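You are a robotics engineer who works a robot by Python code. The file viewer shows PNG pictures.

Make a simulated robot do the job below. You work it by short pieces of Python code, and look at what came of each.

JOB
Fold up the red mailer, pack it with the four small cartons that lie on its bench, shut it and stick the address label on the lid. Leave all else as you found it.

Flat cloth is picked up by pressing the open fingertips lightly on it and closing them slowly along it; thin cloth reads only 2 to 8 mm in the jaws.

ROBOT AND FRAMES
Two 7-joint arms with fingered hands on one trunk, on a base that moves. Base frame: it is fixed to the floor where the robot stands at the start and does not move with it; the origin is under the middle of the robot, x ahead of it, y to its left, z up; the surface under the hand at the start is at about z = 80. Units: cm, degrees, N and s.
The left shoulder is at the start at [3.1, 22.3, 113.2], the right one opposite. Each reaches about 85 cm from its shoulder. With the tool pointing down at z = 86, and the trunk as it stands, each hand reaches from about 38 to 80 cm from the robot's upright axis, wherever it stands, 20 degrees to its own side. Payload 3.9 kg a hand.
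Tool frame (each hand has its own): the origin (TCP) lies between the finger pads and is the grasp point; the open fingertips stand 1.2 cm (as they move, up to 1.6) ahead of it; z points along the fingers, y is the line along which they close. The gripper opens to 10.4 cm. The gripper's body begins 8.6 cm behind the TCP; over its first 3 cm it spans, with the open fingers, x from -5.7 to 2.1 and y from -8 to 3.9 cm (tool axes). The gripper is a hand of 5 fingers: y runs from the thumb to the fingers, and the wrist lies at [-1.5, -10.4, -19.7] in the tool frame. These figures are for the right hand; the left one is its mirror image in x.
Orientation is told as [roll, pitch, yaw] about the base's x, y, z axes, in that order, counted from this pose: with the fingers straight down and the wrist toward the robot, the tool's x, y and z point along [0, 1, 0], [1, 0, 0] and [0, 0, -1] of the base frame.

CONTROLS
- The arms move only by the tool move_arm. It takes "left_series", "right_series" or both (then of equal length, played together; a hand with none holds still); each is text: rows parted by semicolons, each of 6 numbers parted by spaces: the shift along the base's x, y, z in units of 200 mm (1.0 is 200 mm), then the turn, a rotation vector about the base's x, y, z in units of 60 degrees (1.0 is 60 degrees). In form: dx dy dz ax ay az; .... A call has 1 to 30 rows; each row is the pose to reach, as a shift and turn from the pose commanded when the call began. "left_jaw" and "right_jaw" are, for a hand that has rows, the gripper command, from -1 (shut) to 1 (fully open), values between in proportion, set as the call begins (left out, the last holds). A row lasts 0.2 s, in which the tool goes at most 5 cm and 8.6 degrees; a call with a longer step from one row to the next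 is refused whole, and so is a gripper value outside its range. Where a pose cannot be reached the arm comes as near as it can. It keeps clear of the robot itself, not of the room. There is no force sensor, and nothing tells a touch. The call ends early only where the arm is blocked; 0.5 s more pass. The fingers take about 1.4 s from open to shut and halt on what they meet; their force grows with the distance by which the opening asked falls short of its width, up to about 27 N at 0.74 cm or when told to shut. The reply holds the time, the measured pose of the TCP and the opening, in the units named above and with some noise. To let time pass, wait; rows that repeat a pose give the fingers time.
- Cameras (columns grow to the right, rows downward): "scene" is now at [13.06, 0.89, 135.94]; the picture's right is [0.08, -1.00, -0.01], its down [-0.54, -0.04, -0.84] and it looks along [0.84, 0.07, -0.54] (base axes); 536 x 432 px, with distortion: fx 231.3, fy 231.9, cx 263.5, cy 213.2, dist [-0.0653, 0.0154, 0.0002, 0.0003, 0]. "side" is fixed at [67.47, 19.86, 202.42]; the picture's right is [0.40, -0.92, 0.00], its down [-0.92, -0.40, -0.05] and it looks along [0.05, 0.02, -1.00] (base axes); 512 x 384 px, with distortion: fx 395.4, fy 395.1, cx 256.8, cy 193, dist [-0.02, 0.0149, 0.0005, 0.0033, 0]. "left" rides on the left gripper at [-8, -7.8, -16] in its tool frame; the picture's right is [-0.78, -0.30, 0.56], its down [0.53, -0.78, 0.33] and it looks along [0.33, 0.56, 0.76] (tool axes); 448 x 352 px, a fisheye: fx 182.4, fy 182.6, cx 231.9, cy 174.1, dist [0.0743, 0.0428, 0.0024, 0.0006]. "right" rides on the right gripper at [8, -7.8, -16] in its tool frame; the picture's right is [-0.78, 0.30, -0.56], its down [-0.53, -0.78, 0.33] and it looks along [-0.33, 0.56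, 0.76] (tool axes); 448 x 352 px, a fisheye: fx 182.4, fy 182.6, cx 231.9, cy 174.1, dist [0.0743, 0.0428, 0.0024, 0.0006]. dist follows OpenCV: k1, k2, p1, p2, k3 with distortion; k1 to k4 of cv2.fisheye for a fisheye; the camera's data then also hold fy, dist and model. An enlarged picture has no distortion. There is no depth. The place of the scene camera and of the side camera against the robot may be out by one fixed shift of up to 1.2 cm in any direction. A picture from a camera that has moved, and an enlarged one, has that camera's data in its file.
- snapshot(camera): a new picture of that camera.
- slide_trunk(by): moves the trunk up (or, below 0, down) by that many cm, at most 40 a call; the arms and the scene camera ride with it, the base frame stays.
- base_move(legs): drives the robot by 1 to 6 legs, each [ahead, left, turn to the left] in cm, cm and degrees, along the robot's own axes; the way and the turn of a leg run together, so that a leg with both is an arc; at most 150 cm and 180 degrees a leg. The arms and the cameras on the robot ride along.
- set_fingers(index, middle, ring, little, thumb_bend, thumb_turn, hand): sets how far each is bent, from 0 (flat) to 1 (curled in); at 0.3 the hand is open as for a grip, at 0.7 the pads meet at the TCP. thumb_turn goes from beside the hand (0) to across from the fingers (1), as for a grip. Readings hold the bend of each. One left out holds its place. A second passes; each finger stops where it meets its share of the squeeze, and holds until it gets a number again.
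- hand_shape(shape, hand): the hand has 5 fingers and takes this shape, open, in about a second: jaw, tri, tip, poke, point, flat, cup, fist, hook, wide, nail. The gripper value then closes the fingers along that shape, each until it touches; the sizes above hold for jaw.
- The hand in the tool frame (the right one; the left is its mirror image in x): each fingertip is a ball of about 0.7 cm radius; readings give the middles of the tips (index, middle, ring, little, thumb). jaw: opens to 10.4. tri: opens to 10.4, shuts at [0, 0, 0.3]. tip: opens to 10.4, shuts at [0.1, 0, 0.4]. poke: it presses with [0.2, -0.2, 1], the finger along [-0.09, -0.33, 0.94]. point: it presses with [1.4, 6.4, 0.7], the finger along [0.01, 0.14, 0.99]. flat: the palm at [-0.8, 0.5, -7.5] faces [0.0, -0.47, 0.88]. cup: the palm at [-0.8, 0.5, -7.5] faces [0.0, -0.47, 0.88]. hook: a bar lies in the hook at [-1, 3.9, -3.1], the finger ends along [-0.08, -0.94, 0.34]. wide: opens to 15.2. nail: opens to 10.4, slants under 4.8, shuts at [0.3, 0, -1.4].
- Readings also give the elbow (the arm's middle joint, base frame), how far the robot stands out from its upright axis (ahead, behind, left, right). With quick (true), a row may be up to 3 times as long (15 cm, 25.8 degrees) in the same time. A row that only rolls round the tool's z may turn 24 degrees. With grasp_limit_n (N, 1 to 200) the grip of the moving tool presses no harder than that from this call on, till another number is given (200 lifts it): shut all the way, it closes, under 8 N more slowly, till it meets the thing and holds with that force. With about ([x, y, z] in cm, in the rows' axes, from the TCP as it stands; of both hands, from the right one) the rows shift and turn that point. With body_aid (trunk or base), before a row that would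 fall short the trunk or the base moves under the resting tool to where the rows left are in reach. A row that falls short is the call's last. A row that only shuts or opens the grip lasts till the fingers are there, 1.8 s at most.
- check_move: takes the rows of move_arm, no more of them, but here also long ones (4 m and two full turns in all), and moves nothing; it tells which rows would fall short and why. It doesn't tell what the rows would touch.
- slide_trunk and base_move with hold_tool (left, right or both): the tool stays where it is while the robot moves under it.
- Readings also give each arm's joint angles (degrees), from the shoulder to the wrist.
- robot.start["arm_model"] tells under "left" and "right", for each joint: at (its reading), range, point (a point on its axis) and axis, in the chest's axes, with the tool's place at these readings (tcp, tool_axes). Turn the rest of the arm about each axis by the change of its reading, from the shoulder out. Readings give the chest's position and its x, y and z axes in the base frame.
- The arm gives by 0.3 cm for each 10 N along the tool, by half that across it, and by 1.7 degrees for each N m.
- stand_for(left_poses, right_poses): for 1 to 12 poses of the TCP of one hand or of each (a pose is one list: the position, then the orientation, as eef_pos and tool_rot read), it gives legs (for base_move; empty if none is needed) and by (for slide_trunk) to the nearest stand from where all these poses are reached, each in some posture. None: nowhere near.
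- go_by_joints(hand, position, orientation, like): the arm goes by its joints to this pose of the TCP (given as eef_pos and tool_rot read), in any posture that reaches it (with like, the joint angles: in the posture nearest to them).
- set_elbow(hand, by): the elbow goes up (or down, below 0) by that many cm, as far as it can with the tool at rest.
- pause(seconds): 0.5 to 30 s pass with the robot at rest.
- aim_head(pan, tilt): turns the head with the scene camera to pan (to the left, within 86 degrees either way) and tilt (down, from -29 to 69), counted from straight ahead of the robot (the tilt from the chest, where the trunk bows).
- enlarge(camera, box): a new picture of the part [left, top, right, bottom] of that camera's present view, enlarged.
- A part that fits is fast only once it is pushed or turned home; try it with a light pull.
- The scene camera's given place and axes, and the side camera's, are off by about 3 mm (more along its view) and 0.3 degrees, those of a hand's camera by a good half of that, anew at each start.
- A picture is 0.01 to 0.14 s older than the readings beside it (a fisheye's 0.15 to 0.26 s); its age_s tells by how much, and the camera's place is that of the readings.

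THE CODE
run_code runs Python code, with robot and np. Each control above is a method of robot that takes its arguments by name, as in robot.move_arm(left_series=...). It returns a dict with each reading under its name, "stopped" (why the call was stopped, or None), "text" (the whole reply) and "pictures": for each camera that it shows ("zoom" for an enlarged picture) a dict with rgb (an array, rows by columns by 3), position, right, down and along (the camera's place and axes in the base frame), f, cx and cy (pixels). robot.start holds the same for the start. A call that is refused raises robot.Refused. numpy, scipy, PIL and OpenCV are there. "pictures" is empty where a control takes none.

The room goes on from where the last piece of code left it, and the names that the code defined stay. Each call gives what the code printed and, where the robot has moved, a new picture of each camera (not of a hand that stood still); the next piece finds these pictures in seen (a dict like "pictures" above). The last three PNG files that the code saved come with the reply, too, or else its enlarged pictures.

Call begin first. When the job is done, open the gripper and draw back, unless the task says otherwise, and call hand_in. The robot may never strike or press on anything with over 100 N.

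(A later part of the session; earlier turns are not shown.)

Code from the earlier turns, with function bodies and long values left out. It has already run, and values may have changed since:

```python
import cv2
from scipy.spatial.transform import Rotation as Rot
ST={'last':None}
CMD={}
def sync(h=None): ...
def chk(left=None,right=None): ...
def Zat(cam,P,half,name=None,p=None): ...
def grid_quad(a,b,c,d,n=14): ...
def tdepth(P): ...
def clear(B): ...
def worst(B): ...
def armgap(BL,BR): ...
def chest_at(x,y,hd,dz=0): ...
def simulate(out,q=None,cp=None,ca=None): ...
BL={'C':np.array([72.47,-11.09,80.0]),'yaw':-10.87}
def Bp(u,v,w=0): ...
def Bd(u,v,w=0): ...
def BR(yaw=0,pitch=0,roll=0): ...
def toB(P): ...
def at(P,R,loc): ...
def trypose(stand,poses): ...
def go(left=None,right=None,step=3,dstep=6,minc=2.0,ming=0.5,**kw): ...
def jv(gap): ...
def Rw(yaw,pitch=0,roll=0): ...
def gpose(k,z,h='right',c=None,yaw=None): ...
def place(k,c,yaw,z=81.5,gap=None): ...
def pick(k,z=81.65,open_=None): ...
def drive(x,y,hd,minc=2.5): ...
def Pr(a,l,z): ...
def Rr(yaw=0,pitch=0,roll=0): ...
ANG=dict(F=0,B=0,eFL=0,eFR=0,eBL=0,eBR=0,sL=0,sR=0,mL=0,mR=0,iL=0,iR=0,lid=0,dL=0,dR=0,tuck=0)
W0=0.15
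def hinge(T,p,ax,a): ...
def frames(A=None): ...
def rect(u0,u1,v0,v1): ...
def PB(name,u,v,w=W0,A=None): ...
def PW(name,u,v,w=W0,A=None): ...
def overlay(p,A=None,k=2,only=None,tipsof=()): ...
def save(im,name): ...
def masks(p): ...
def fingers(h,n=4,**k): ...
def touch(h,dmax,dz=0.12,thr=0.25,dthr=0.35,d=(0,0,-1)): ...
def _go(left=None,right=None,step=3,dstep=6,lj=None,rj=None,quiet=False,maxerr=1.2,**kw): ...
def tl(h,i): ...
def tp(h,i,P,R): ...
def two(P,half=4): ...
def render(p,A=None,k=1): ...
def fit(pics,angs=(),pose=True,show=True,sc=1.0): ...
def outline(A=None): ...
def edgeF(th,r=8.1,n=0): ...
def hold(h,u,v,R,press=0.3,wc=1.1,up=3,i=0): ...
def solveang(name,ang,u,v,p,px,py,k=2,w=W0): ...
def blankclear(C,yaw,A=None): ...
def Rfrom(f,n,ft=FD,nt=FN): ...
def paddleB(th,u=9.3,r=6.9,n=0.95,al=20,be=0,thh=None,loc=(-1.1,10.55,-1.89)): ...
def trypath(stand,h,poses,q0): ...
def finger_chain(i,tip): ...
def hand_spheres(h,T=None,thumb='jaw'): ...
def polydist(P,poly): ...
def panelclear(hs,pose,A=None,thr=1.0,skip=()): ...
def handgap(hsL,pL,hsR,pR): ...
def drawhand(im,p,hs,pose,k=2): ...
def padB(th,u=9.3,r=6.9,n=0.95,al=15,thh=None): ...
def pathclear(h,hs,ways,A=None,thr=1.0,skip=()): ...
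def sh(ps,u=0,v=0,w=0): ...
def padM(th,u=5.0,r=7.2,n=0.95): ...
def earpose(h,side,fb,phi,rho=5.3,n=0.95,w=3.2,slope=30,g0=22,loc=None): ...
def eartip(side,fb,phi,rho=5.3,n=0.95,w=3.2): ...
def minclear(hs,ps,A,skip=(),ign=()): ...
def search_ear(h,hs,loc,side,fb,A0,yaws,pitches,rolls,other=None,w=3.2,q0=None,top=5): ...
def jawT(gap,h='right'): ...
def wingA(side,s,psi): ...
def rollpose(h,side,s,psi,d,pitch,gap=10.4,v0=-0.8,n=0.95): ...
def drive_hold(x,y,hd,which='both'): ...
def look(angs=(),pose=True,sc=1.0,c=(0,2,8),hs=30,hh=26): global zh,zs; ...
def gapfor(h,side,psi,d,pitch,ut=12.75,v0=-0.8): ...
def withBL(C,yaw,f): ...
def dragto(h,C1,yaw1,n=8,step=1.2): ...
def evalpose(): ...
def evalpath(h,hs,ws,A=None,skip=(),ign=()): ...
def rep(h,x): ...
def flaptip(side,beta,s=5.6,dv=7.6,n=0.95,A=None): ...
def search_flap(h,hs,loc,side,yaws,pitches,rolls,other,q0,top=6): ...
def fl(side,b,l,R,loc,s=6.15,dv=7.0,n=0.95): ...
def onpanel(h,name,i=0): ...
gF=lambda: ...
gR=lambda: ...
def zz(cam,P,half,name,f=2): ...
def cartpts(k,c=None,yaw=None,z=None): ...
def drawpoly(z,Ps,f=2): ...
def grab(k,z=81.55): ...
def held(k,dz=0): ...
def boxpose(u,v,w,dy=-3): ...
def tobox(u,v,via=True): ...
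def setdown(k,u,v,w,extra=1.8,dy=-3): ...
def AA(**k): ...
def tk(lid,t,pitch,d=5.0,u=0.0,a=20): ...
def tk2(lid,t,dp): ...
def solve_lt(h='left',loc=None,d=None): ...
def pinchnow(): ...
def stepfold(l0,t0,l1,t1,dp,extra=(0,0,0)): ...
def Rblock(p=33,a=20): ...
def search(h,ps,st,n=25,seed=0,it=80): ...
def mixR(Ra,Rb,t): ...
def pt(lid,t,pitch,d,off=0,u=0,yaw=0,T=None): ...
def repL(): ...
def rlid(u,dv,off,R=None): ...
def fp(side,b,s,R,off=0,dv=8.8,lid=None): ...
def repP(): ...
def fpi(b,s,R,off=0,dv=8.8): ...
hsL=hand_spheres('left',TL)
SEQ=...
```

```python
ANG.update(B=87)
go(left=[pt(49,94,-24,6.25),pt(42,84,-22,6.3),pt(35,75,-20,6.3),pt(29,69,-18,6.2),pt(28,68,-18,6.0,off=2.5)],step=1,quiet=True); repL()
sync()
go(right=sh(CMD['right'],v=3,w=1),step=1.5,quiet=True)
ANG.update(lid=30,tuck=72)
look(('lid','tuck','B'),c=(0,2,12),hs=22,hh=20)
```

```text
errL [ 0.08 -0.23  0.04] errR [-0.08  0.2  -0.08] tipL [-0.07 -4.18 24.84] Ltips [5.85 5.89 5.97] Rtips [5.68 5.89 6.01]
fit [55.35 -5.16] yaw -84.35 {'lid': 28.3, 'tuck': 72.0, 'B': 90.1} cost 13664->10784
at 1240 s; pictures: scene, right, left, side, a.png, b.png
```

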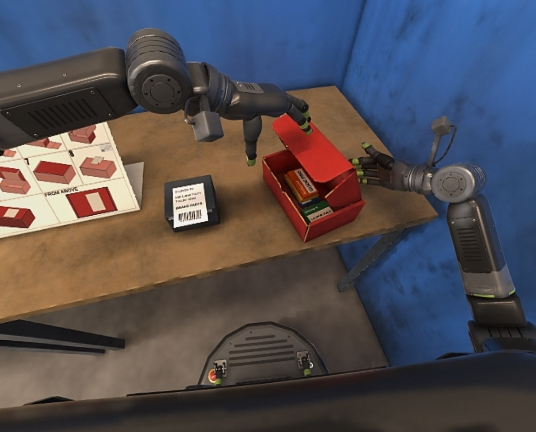

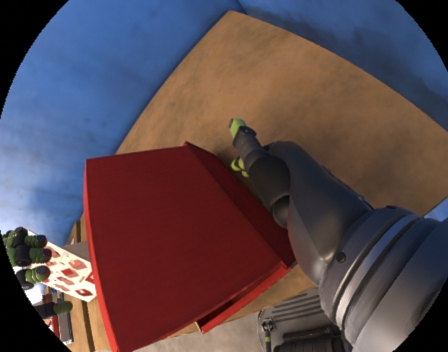

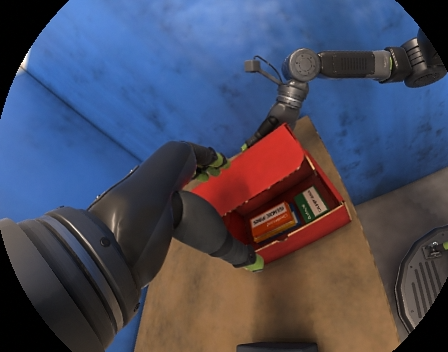

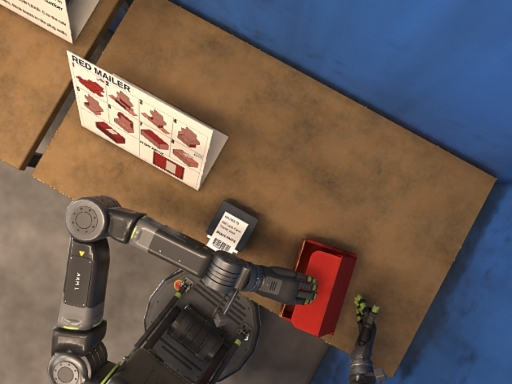

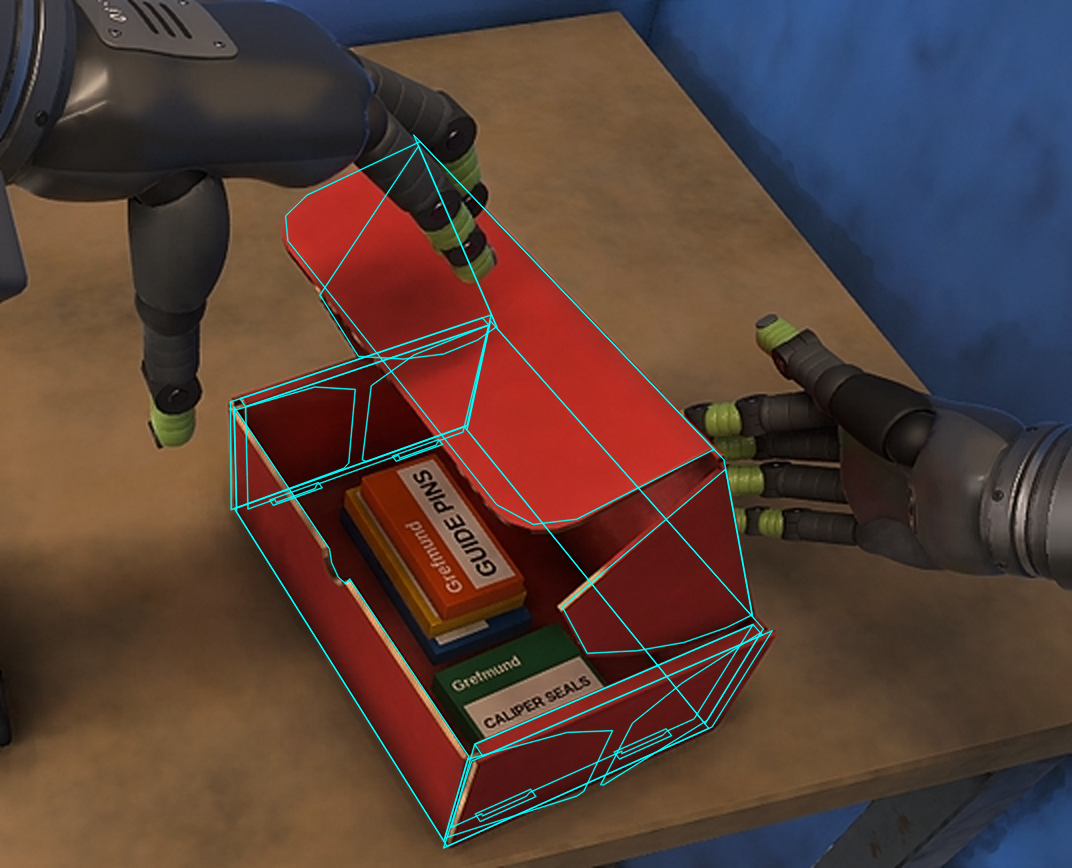

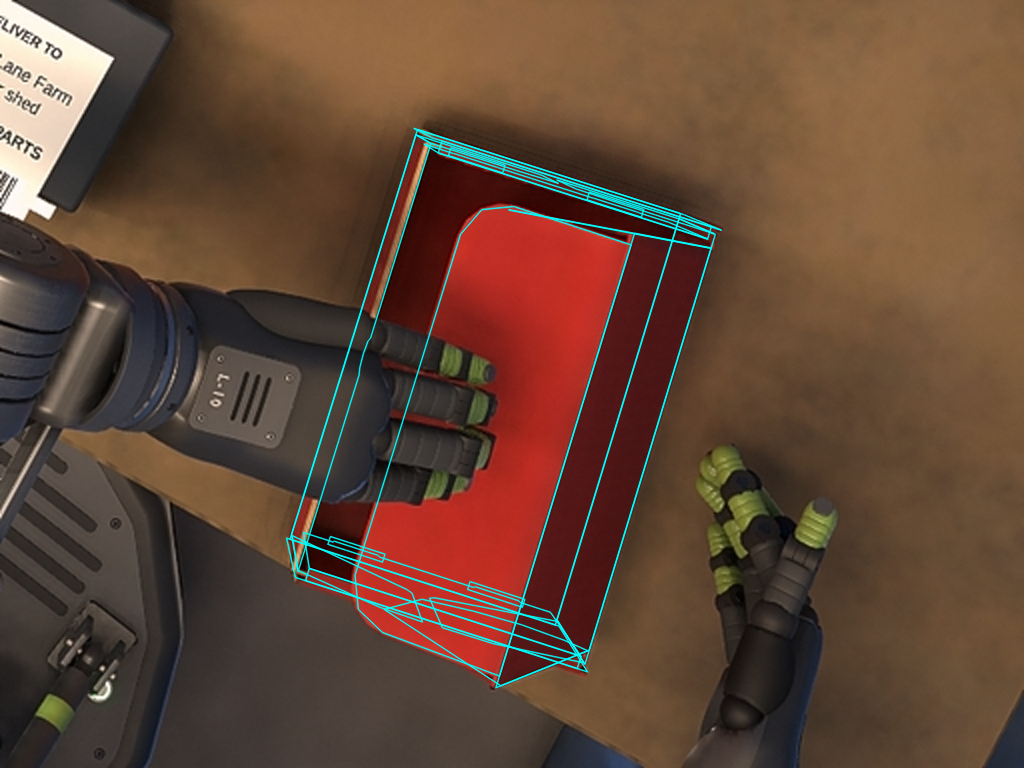

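```python
ANG.update(B=90,F=89.7,lid=28.3,tuck=72)
rim=PB('F',0,-15.75); print('rim',rim)
for lid in (52,56,60,64,68,72):
    print(lid,[ (t,PB('tuck',0,38.15,W0,AA(lid=lid,tuck=t))[1:].round(2).tolist()) for t in (95,100,105,110)])
TRb=np.array(ST['last']['right_fingertips']); print(TRb); hsB=hand_spheres('right',thumb='line')
def Rlid(lid,pitch=-22,k=0.8):
    return Rot.from_rotvec(Bd(1,0,0)*np.radians(-k*(90-lid))).as_matrix()@BR(90,pitch)
def rp(lid,s=9.0,u=1.0,off=0,k=0.8):
    return at(PW('lid',u,15.75+s,W0-0.87-off,AA(lid=lid)),Rlid(lid,k=k),TRb[1])
SEQ=[(29,73,-17,5.2),(40,83,-20,5.0),(50,96,-23,4.75),(57,106,-26,4.55),(63,107,-28,4.45),(69,105,-30,4.4)]
for s in SEQ+[(80,95,-30,3),(90,89,-30,3)]:
    A=AA(lid=s[0],tuck=s[1]); ps=rp(s[0])
    T_=frames(A)['lid']
    print(s,[round(float(((toB(ps[0]+ps[1]@t)-T_[:3,3])@T_[:3,:3])[2]),2) for t in TRb],panelclear(hsB,ps,A,thr=1.5,skip=('index','middle','ring')),handgap(hsL,pt(*s),hsB,ps))
wr=[sh(CMD['right'],v=2,w=4),rp(28.3,off=3),rp(28.3,off=1)]
print(evalpath('right',hsB,wr)); print(evalpath('right',hsB,wr+[rp(l) for l in (30,45,60,75,90)],ign=('lid','tuck','dR','dL')))
print(chk(right=wr+[rp(l) for l in (30,45,60,75,90)]))
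```

```text
rim [ 0.   -7.69  8.25]
52 [(95, [-8.18, 11.13]), (100, [-7.61, 10.8]), (105, [-7.02, 10.52]), (110, [-6.41, 10.29])]
56 [(95, [-8.34, 10.02]), (100, [-7.75, 9.73]), (105, [-7.14, 9.49]), (110, [-6.52, 9.3])]
60 [(95, [-8.42, 8.9]), (100, [-7.82, 8.65]), (105, [-7.19, 8.46]), (110, [-6.56, 8.31])]
64 [(95, [-8.43, 7.78]), (100, [-7.81, 7.57]), (105, [-7.17, 7.42]), (110, [-6.53, 7.32])]
68 [(95, [-8.36, 6.66]), (100, [-7.72, 6.5]), (105, [-7.08, 6.39]), (110, [-6.43, 6.34])]
72 [(95, [-8.21, 5.55]), (100, [-7.56, 5.43]), (105, [-6.91, 5.36]), (110, [-6.26, 5.36])]
[[ 0.54  5.68  0.25]
 [-1.07  5.89  0.35]
 [-2.71  6.01  0.07]
 [-4.9   5.94 -2.1 ]
 [ 4.18  5.63 -4.76]]
(29, 73, -17, 5.2) [-0.39, -0.72, -1.36, -3.77, -4.15] {} (7.1, 'middletip', 'indextip')
(40, 83, -20, 5.0) [-0.45, -0.72, -1.3, -3.64, -4.38] {} (6.6, 'middletip', 'indextip')
(50, 96, -23, 4.75) [-0.51, -0.72, -1.25, -3.52, -4.58] {} (5.8, 'middle2', 'indextip')
(57, 106, -26, 4.55) [-0.55, -0.72, -1.21, -3.44, -4.73] {} (5.0, 'middle2', 'indextip')
(63, 107, -28, 4.45) [-0.58, -0.72, -1.18, -3.36, -4.85] {} (4.8, 'middle2', 'indextip')
(69, 105, -30, 4.4) [-0.62, -0.72, -1.14, -3.28, -4.96] {} (4.8, 'middle2', 'indextip')
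(80, 95, -30, 3) [-0.68, -0.72, -1.08, -3.14, -5.17] {} (4.6, 'middle2', 'indextip')
(90, 89, -30, 3) [-0.73, -0.72, -1.02, -3.01, -5.36] {} (4.6, 'middle2', 'indextip')
((0.6, 'lid', 'indextip'), (9.9, 'wall', 'elbow'), 0, (19.6, 'h2', 'h2'), array([  8,  41,  11, 124,  80, -61,  29]))
((3, '', ''), (9.9, 'wall', 'elbow'), 0, (14.2, 'h2', 'h2'), array([ 10,  38, -19, 140,  19, -69,  26]))
every row is in reach
right fingertips at the last pose, as now bent (base frame): [[54.0, -2.3, 89.2], [54.4, -3.9, 89.2], [54.5, -5.5, 89.6], [53.9, -7.8, 91.6], [51.7, 1.1, 93.8]]
at 1240 s; pictures: scene, side
```

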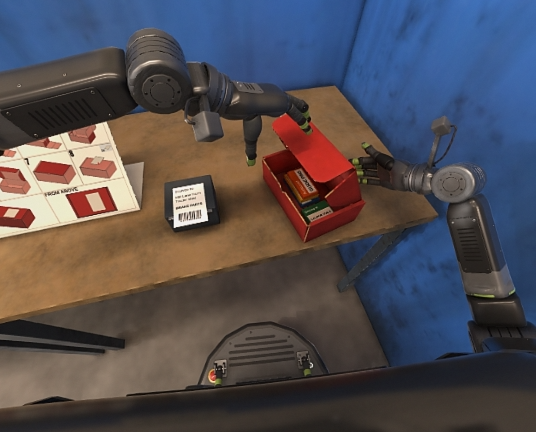

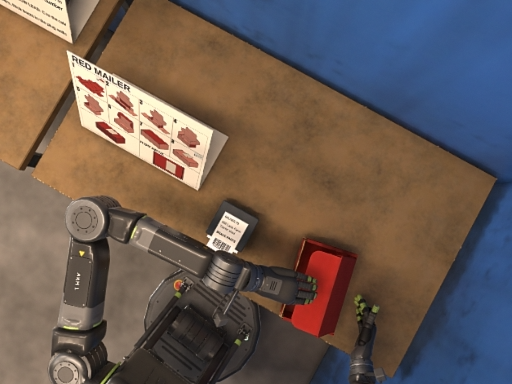

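```python
drive_hold(7.2,22.2,-14.3)
look(('lid','tuck'),c=(0,2,12),hs=22,hh=20)
wr=[sh(CMD['right'],v=2,w=4),rp(ANG['lid'],off=3),rp(ANG['lid'],off=1)]
print(evalpath('right',hsB,wr+[rp(l) for l in (30,45,60,75,90)],ign=('lid','tuck','dR','dL')))
go(right=wr,step=2,quiet=True)
go(left=pt(ANG['lid'],ANG['tuck'],-17,5.2,off=1.0),step=1.5)
print([onpanel('right','lid',i).round(2).tolist() for i in range(3)],[onpanel('left','tuck',i).round(2).tolist() for i in range(3)])
```

```text
left pos [ 53.44   4.96 103.26] rpy [  0.  -18.3 -85. ] gap 10.15 q [ 98  32 -85 100  97 -41  -3] elb [ 48.  51. 115.] err [ 0.01 -0.11 -0.07] 0.3deg
right pos [ 52.93 -13.59  90.41] rpy [ 65.9  26.3 -40.6] gap 4.70 q [ 20  35   0 108  61 -68  77] elb [  9. -21.  87.] err [ 0.14 -0.17 -0.03] 0.2deg
base [7.46, 22.33, -14.3] chest [6.74, 22.25, 113.14] t 1241.4 stopped None
fit [55.33 -5.19] yaw -84.29 {'lid': 28.5, 'tuck': 71.8} cost 10618->10448
((3, '', ''), (9.6, 'wall', 'elbow'), 0, (14.2, 'h2', 'h2'), array([ 20,  36, -25, 131,  20, -68,  27]))
plan {'left': (21.5, 'disp', 'h1')} {'left': 0} (18.6, 'h2', 'h2') {'left': array([ 97,  32, -87, 101,  94, -40,  -1])}
left pos [ 53.08   5.26 100.84] rpy [  0.  -17.2 -84.3] gap 10.15 q [ 97  32 -86 101  94 -40  -1] elb [ 48.  51. 114.] err [-0.06 -0.03 -0.03] 0.2deg
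right pos [49.17 -8.7  96.74] rpy [ 51.3 -14.3 -11.3] gap 4.70 q [ 18  40   2 117  76 -59  29] elb [  7. -23.  89.] err [0.11 0.01 0.11] 0.2deg
base [7.47, 22.34, -14.3] chest [6.71, 22.25, 113.14] t 1245.3 stopped None
  clearance left (21.3, 'disp', 'h1')
[[1.13, 26.43, -1.44], [0.89, 24.86, -1.78], [0.88, 23.32, -2.43]] [[1.8, 35.89, -1.73], [0.09, 35.84, -1.69], [-1.61, 35.81, -2.08]]
at 1245 s; pictures: scene, right, left, side, a.png, b.png
```

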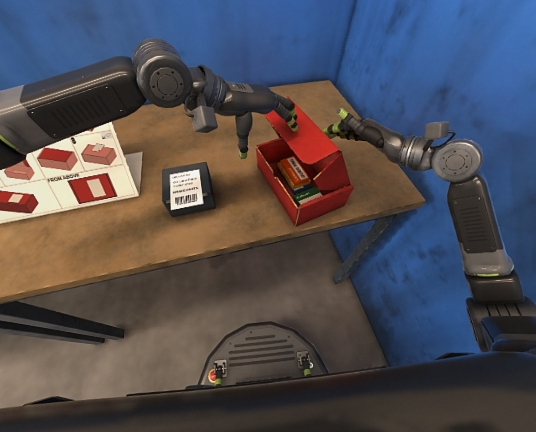

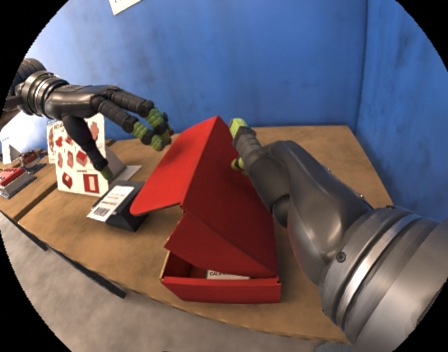

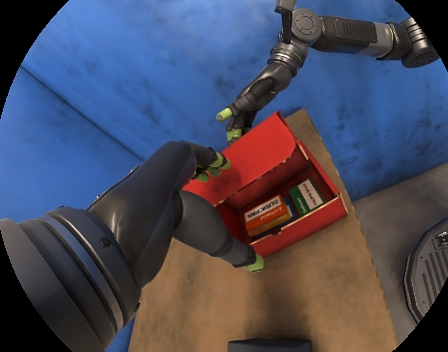

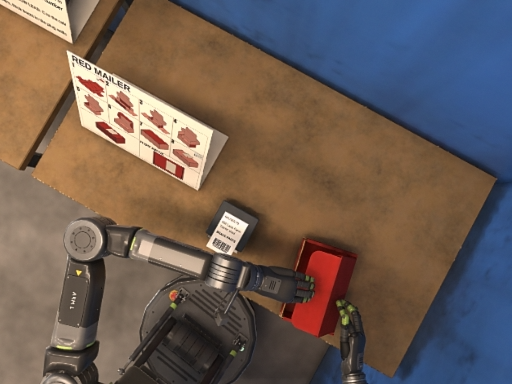

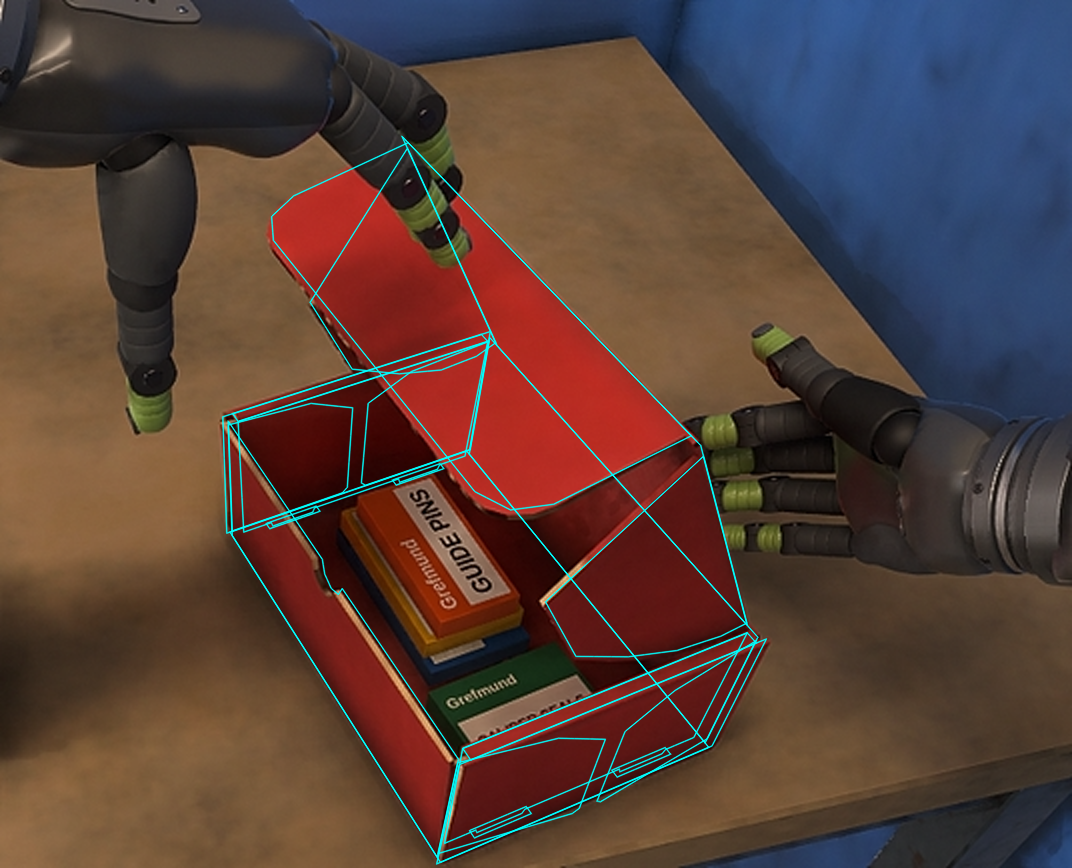

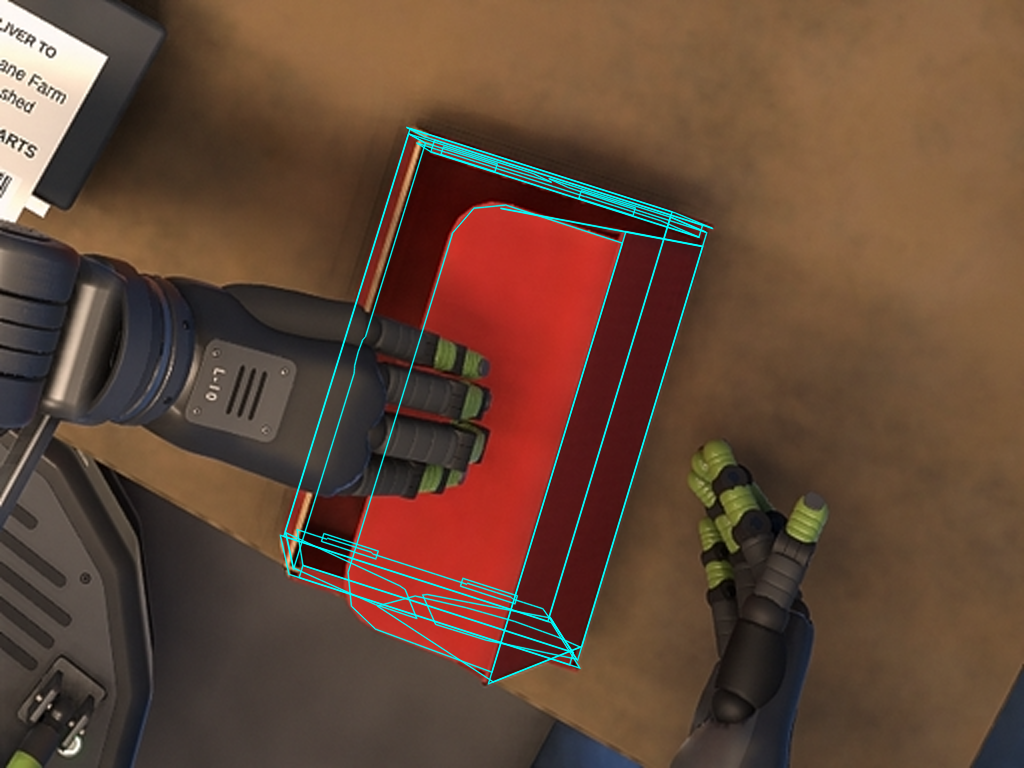

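```python
def both(seq,offL=-0.2,offR=0.15,step=0.7):
    go(left=[pt(*s,off=offL) for s in seq],right=[rp(s[0],off=offR) for s in seq],step=step,dstep=4,quiet=True); repL()
both([(29,73,-17,5.2),(35,78,-18.5,5.1),(40,83,-20,5.0),(45,89,-21.5,4.9),(50,96,-23,4.75)])
ANG.update(lid=50,tuck=96)
look(('lid','tuck'),c=(0,0,10),hs=20,hh=18)
print([onpanel('right','lid',i).round(2).tolist() for i in range(3)],[onpanel('left','tuck',i).round(2).tolist() for i in range(3)])
zr=Zat('right',Bp(8,-3,10),11); save(overlay(zr),'c.png')
```

```text
errL [0.09 0.17 0.06] errR [-0.    0.09  0.  ] tipL [ 0.03 -7.19 14.27] Ltips [5.85 5.82 5.97] Rtips [5.55 5.89 6.01]
fit [55.39 -5.23] yaw -84.24 {'lid': 50.7, 'tuck': 92.5} cost 8249->7903
[[1.38, 26.44, -0.61], [1.05, 24.82, -0.89], [1.05, 23.24, -1.4]] [[1.68, 35.33, -0.56], [0.07, 35.4, -0.49], [-1.73, 35.06, -0.78]]
at 1249 s; pictures: scene, right, left, side, a.png, b.png, c.png
```

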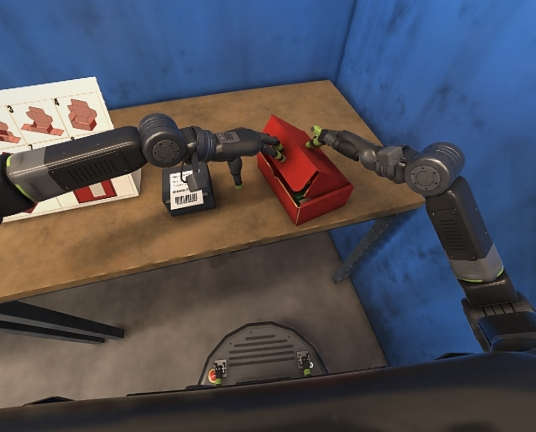

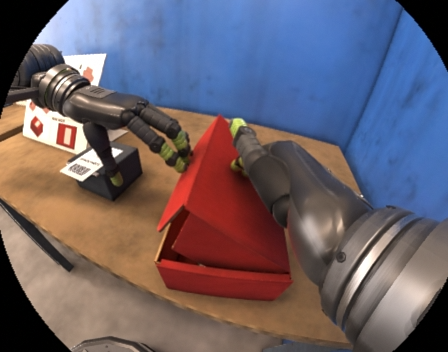

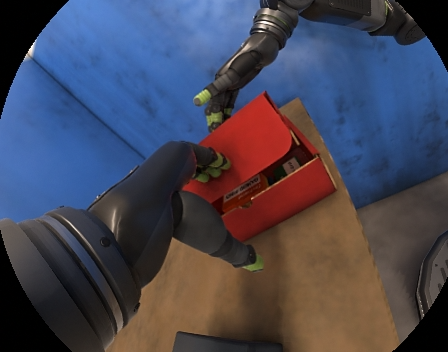

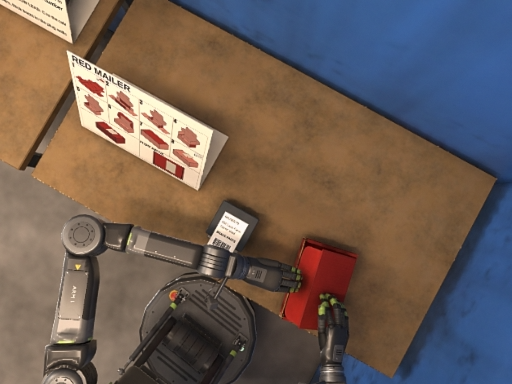

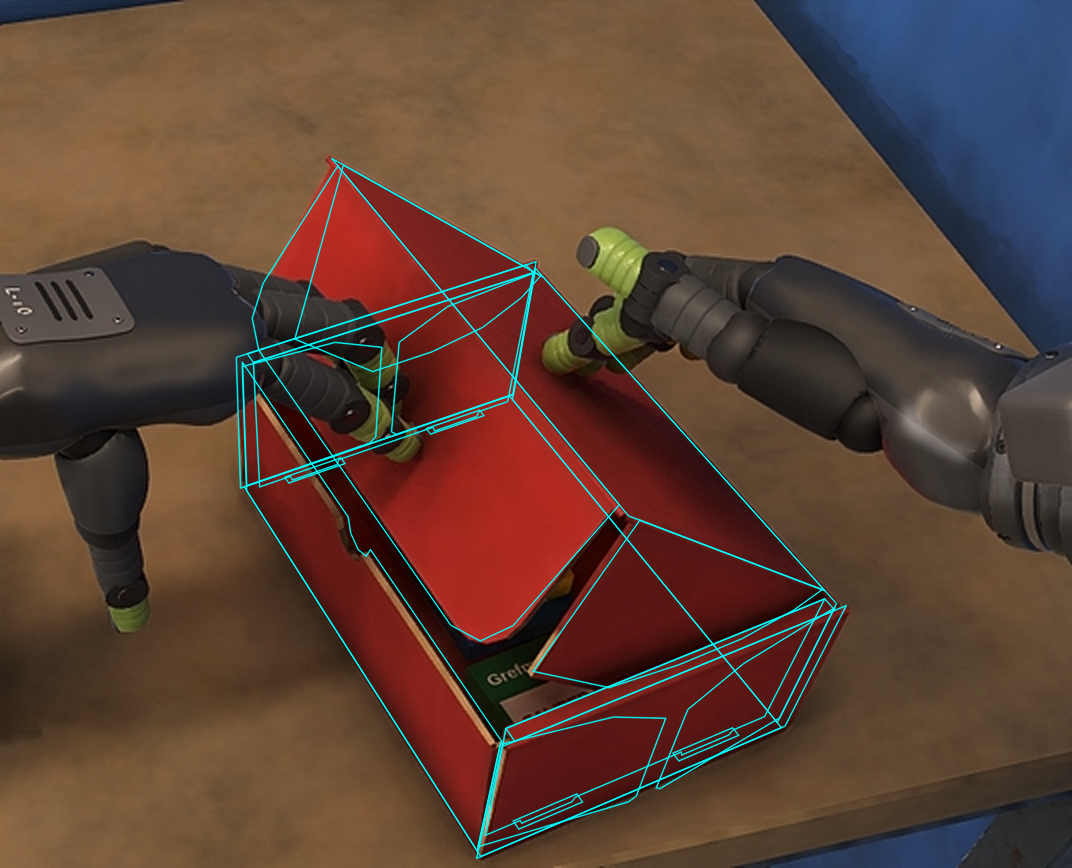

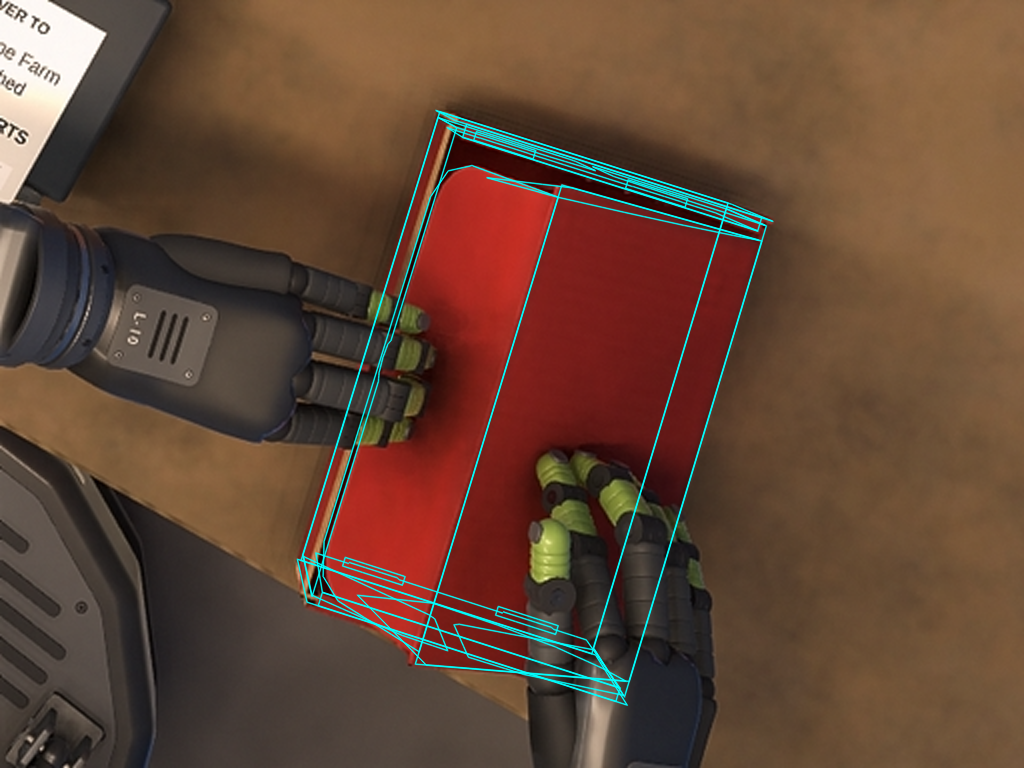

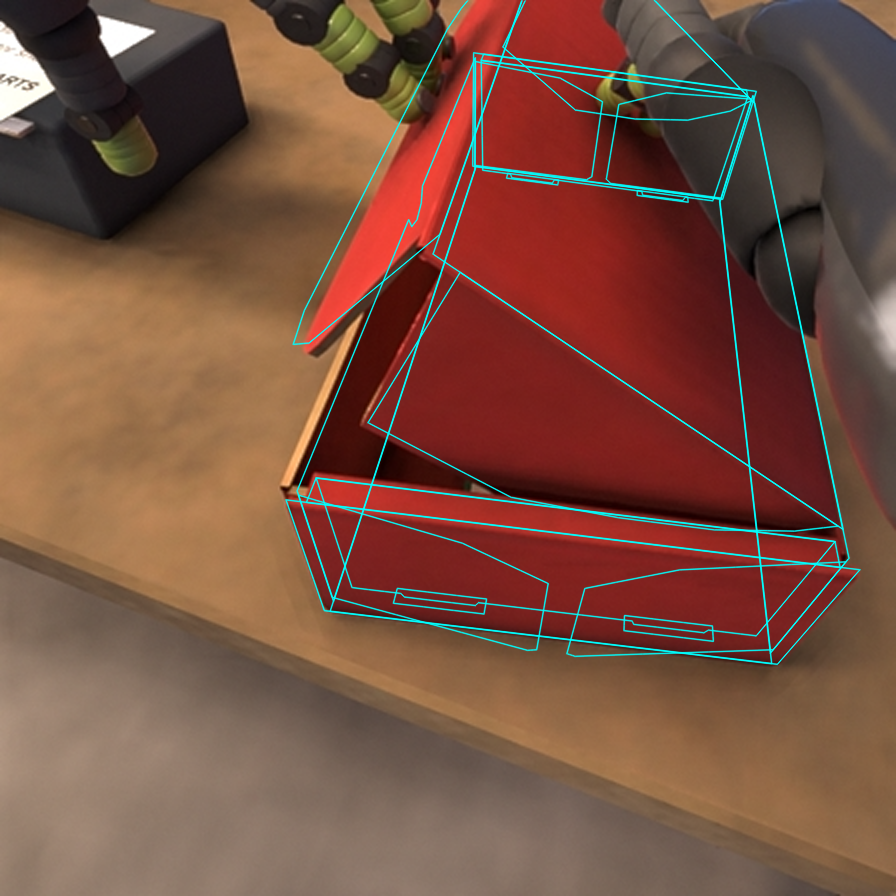

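```python
ANG['F']=88
both([(53,102,-24.5,4.65),(56,107,-26,4.55)],step=0.5)
ANG.update(lid=56.5,tuck=105)
zr=Zat('right',Bp(8,-4,10),10); zs=Zat('side',Bp(0,0),20); zh=Zat('scene',Bp(0,0,10),18)
fit([zs,zh,zr],['lid','tuck'])
save(overlay(zh),'a.png'); save(overlay(zs),'b.png'); save(overlay(zr),'c.png')
print([onpanel('right','lid',i).round(2).tolist() for i in range(3)],[onpanel('left','tuck',i).round(2).tolist() for i in range(3)],'tip',PB('tuck',0,38.15),'rim',PB('F',0,-15.75))
```

```text
errL [ 0.03  0.26 -0.02] errR [-0.06  0.05 -0.04] tipL [ 0.12 -6.92 12.42] Ltips [5.79 5.91 5.97] Rtips [5.95 5.89 6.01]
fit [55.47 -5.63] yaw -84.30 {'lid': 56.3, 'tuck': 105.6} cost 16427->11082
[[1.13, 26.85, -0.64], [1.1, 25.12, -0.63], [1.09, 23.53, -1.12]] [[1.68, 35.39, -1.17], [0.17, 35.36, -1.03], [-1.68, 35.04, -1.26]] tip [ 0.   -7.08  9.39] rim [ 0.   -7.93  8.25]
at 1251 s; pictures: scene, right, left, side, a.png, b.png, c.png
```

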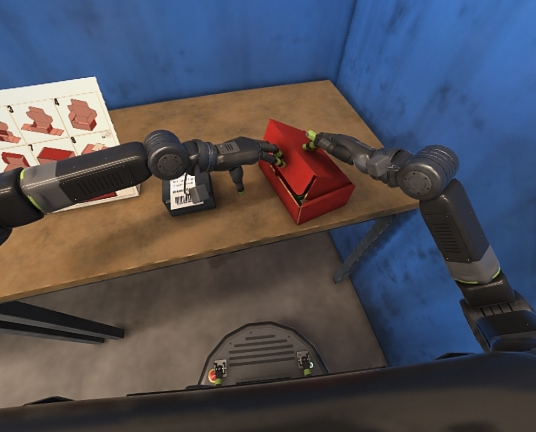

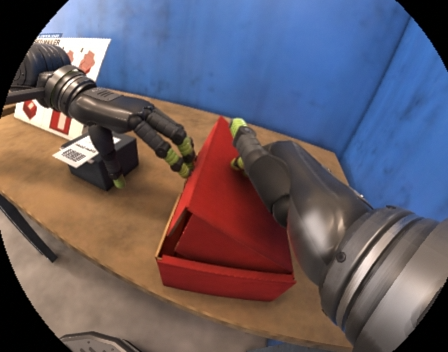

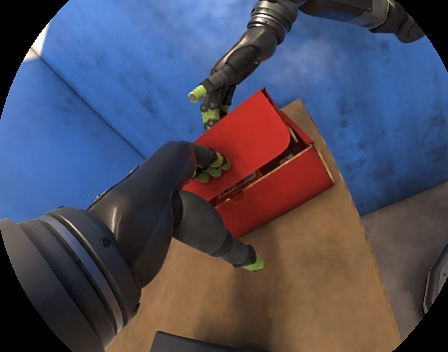

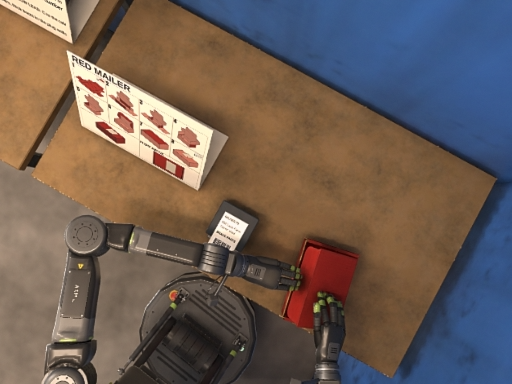

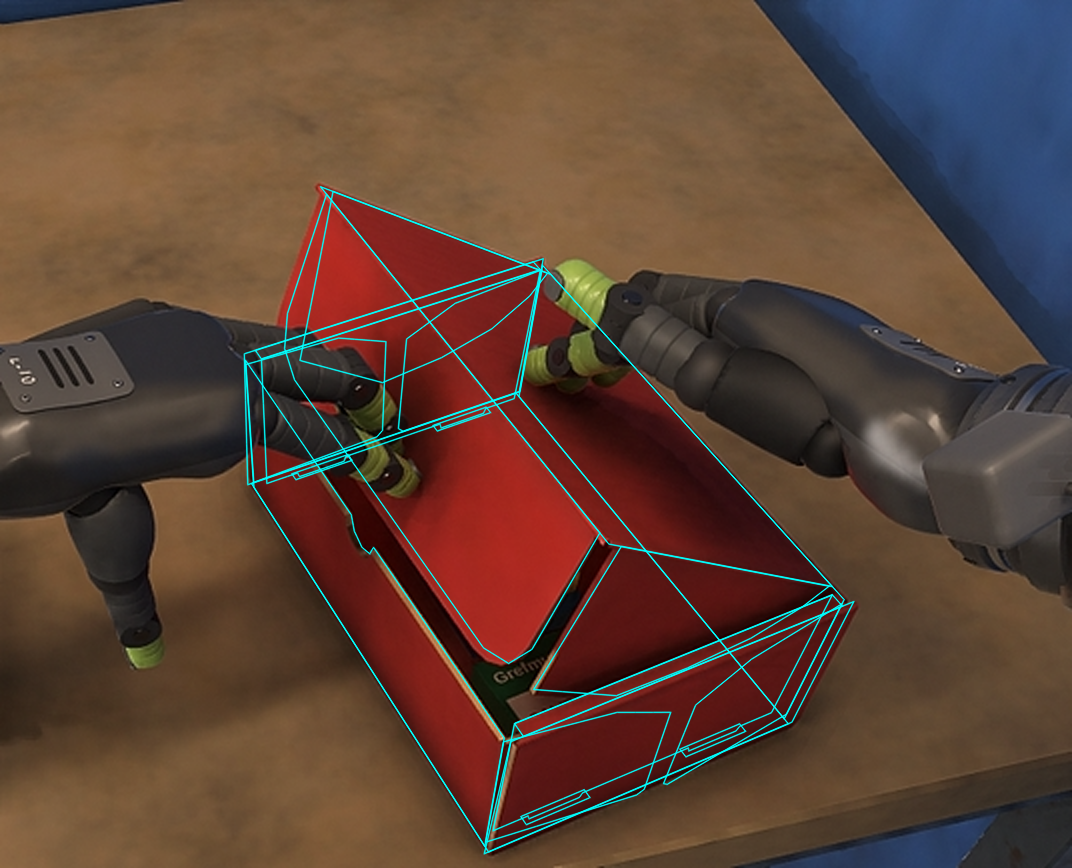

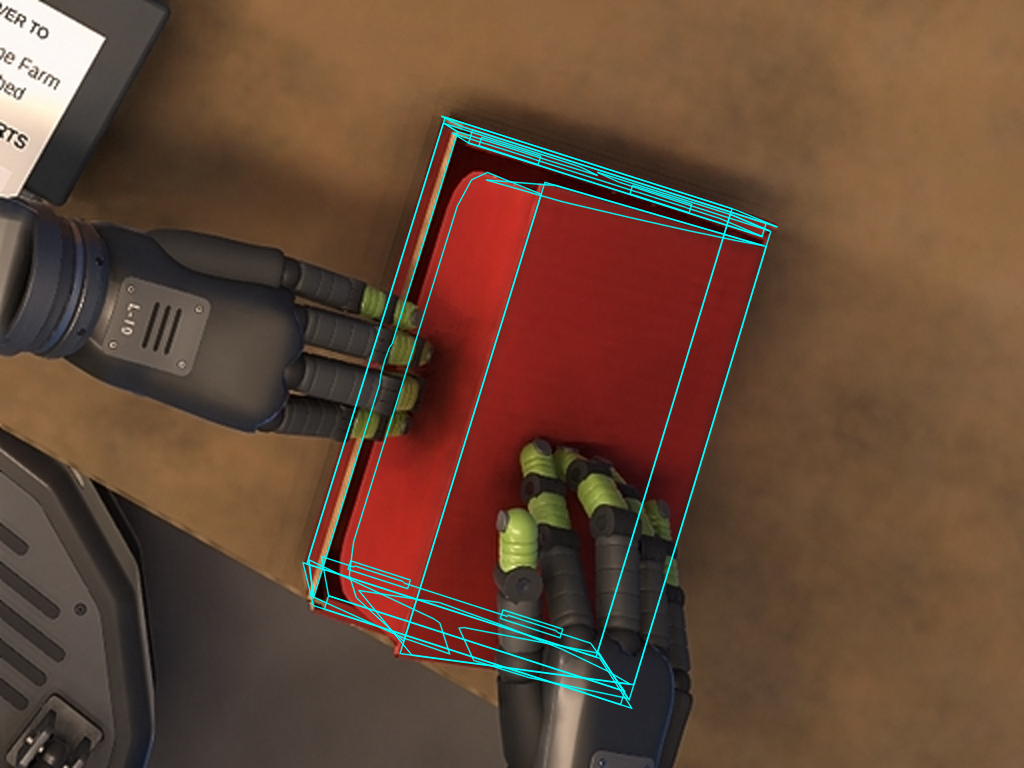

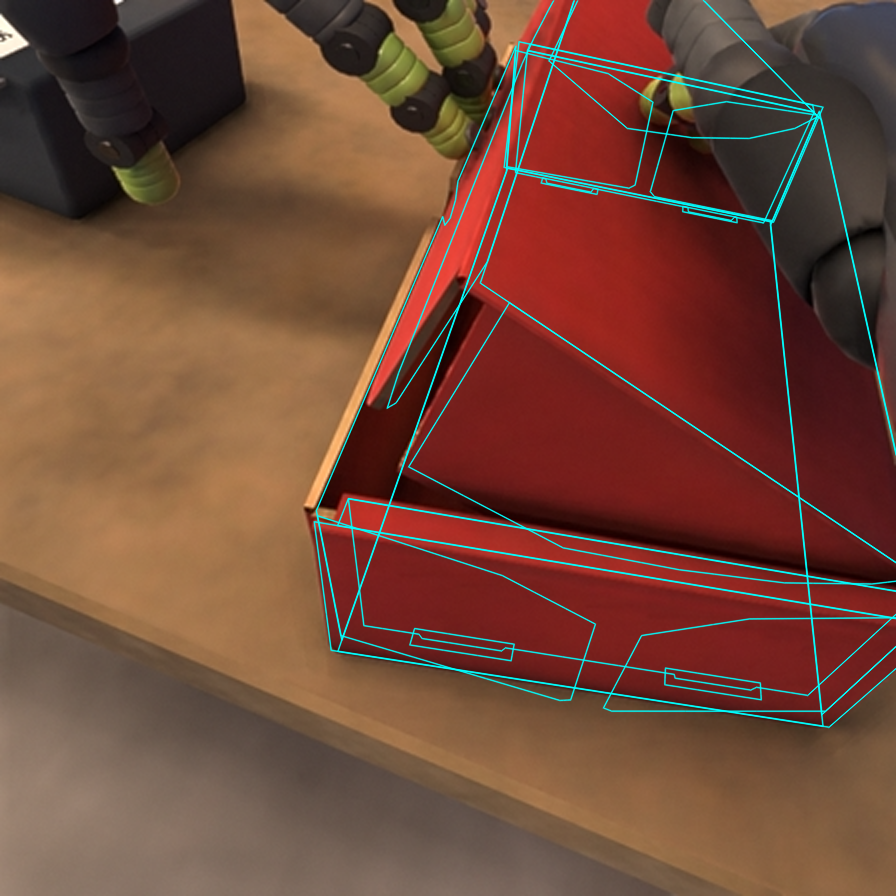

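```python
def both(seq,offL=-0.2,offR=0.15,step=0.7,s_=9.3):
    go(left=[pt(*s,off=offL) for s in seq],right=[rp(s[0],s=s_,off=offR) for s in seq],step=step,dstep=4,quiet=True); repL()
both([(59.5,106,-27,4.6),(63.5,106,-28,4.5)],offL=0.0,offR=0.05,step=0.5)
ANG.update(lid=63.5,tuck=104)
zr=Zat('right',Bp(8,-4,9),10); zs=Zat('side',Bp(0,0),20); zh=Zat('scene',Bp(0,0,10),18)
fit([zs,zh],['lid','tuck'])
zl=zz('left',Bp(5,-7,8),9,'a.png'); save(overlay(zs),'b.png'); save(cv2.resize(zr['rgb'],None,fx=2,fy=2),'c.png')
print([onpanel('right','lid',i).round(2).tolist() for i in range(3)],[onpanel('left','tuck',i).round(2).tolist() for i in range(3)],'tip',PB('tuck',0,38.15),'rim',PB('F',0,-15.75))
```

```text
errL [-0.02  0.22 -0.09] errR [0.04 0.01 0.1 ] tipL [ 0.03 -7.53 10.51] Ltips [5.79 5.94 5.97] Rtips [5.58 5.89 6.01]
fit [55.5  -5.86] yaw -84.20 {'lid': 63.2, 'tuck': 98.5} cost 8775->7657
[[1.23, 26.87, -0.4], [0.97, 25.31, -0.73], [0.97, 23.71, -1.2]] [[1.66, 35.6, -0.61], [0.02, 35.55, -0.45], [-1.7, 35.25, -0.72]] tip [ 0.   -8.    7.85] rim [ 0.   -7.93  8.25]
at 1253 s; pictures: scene, right, left, side, a.png, b.png, c.png
```

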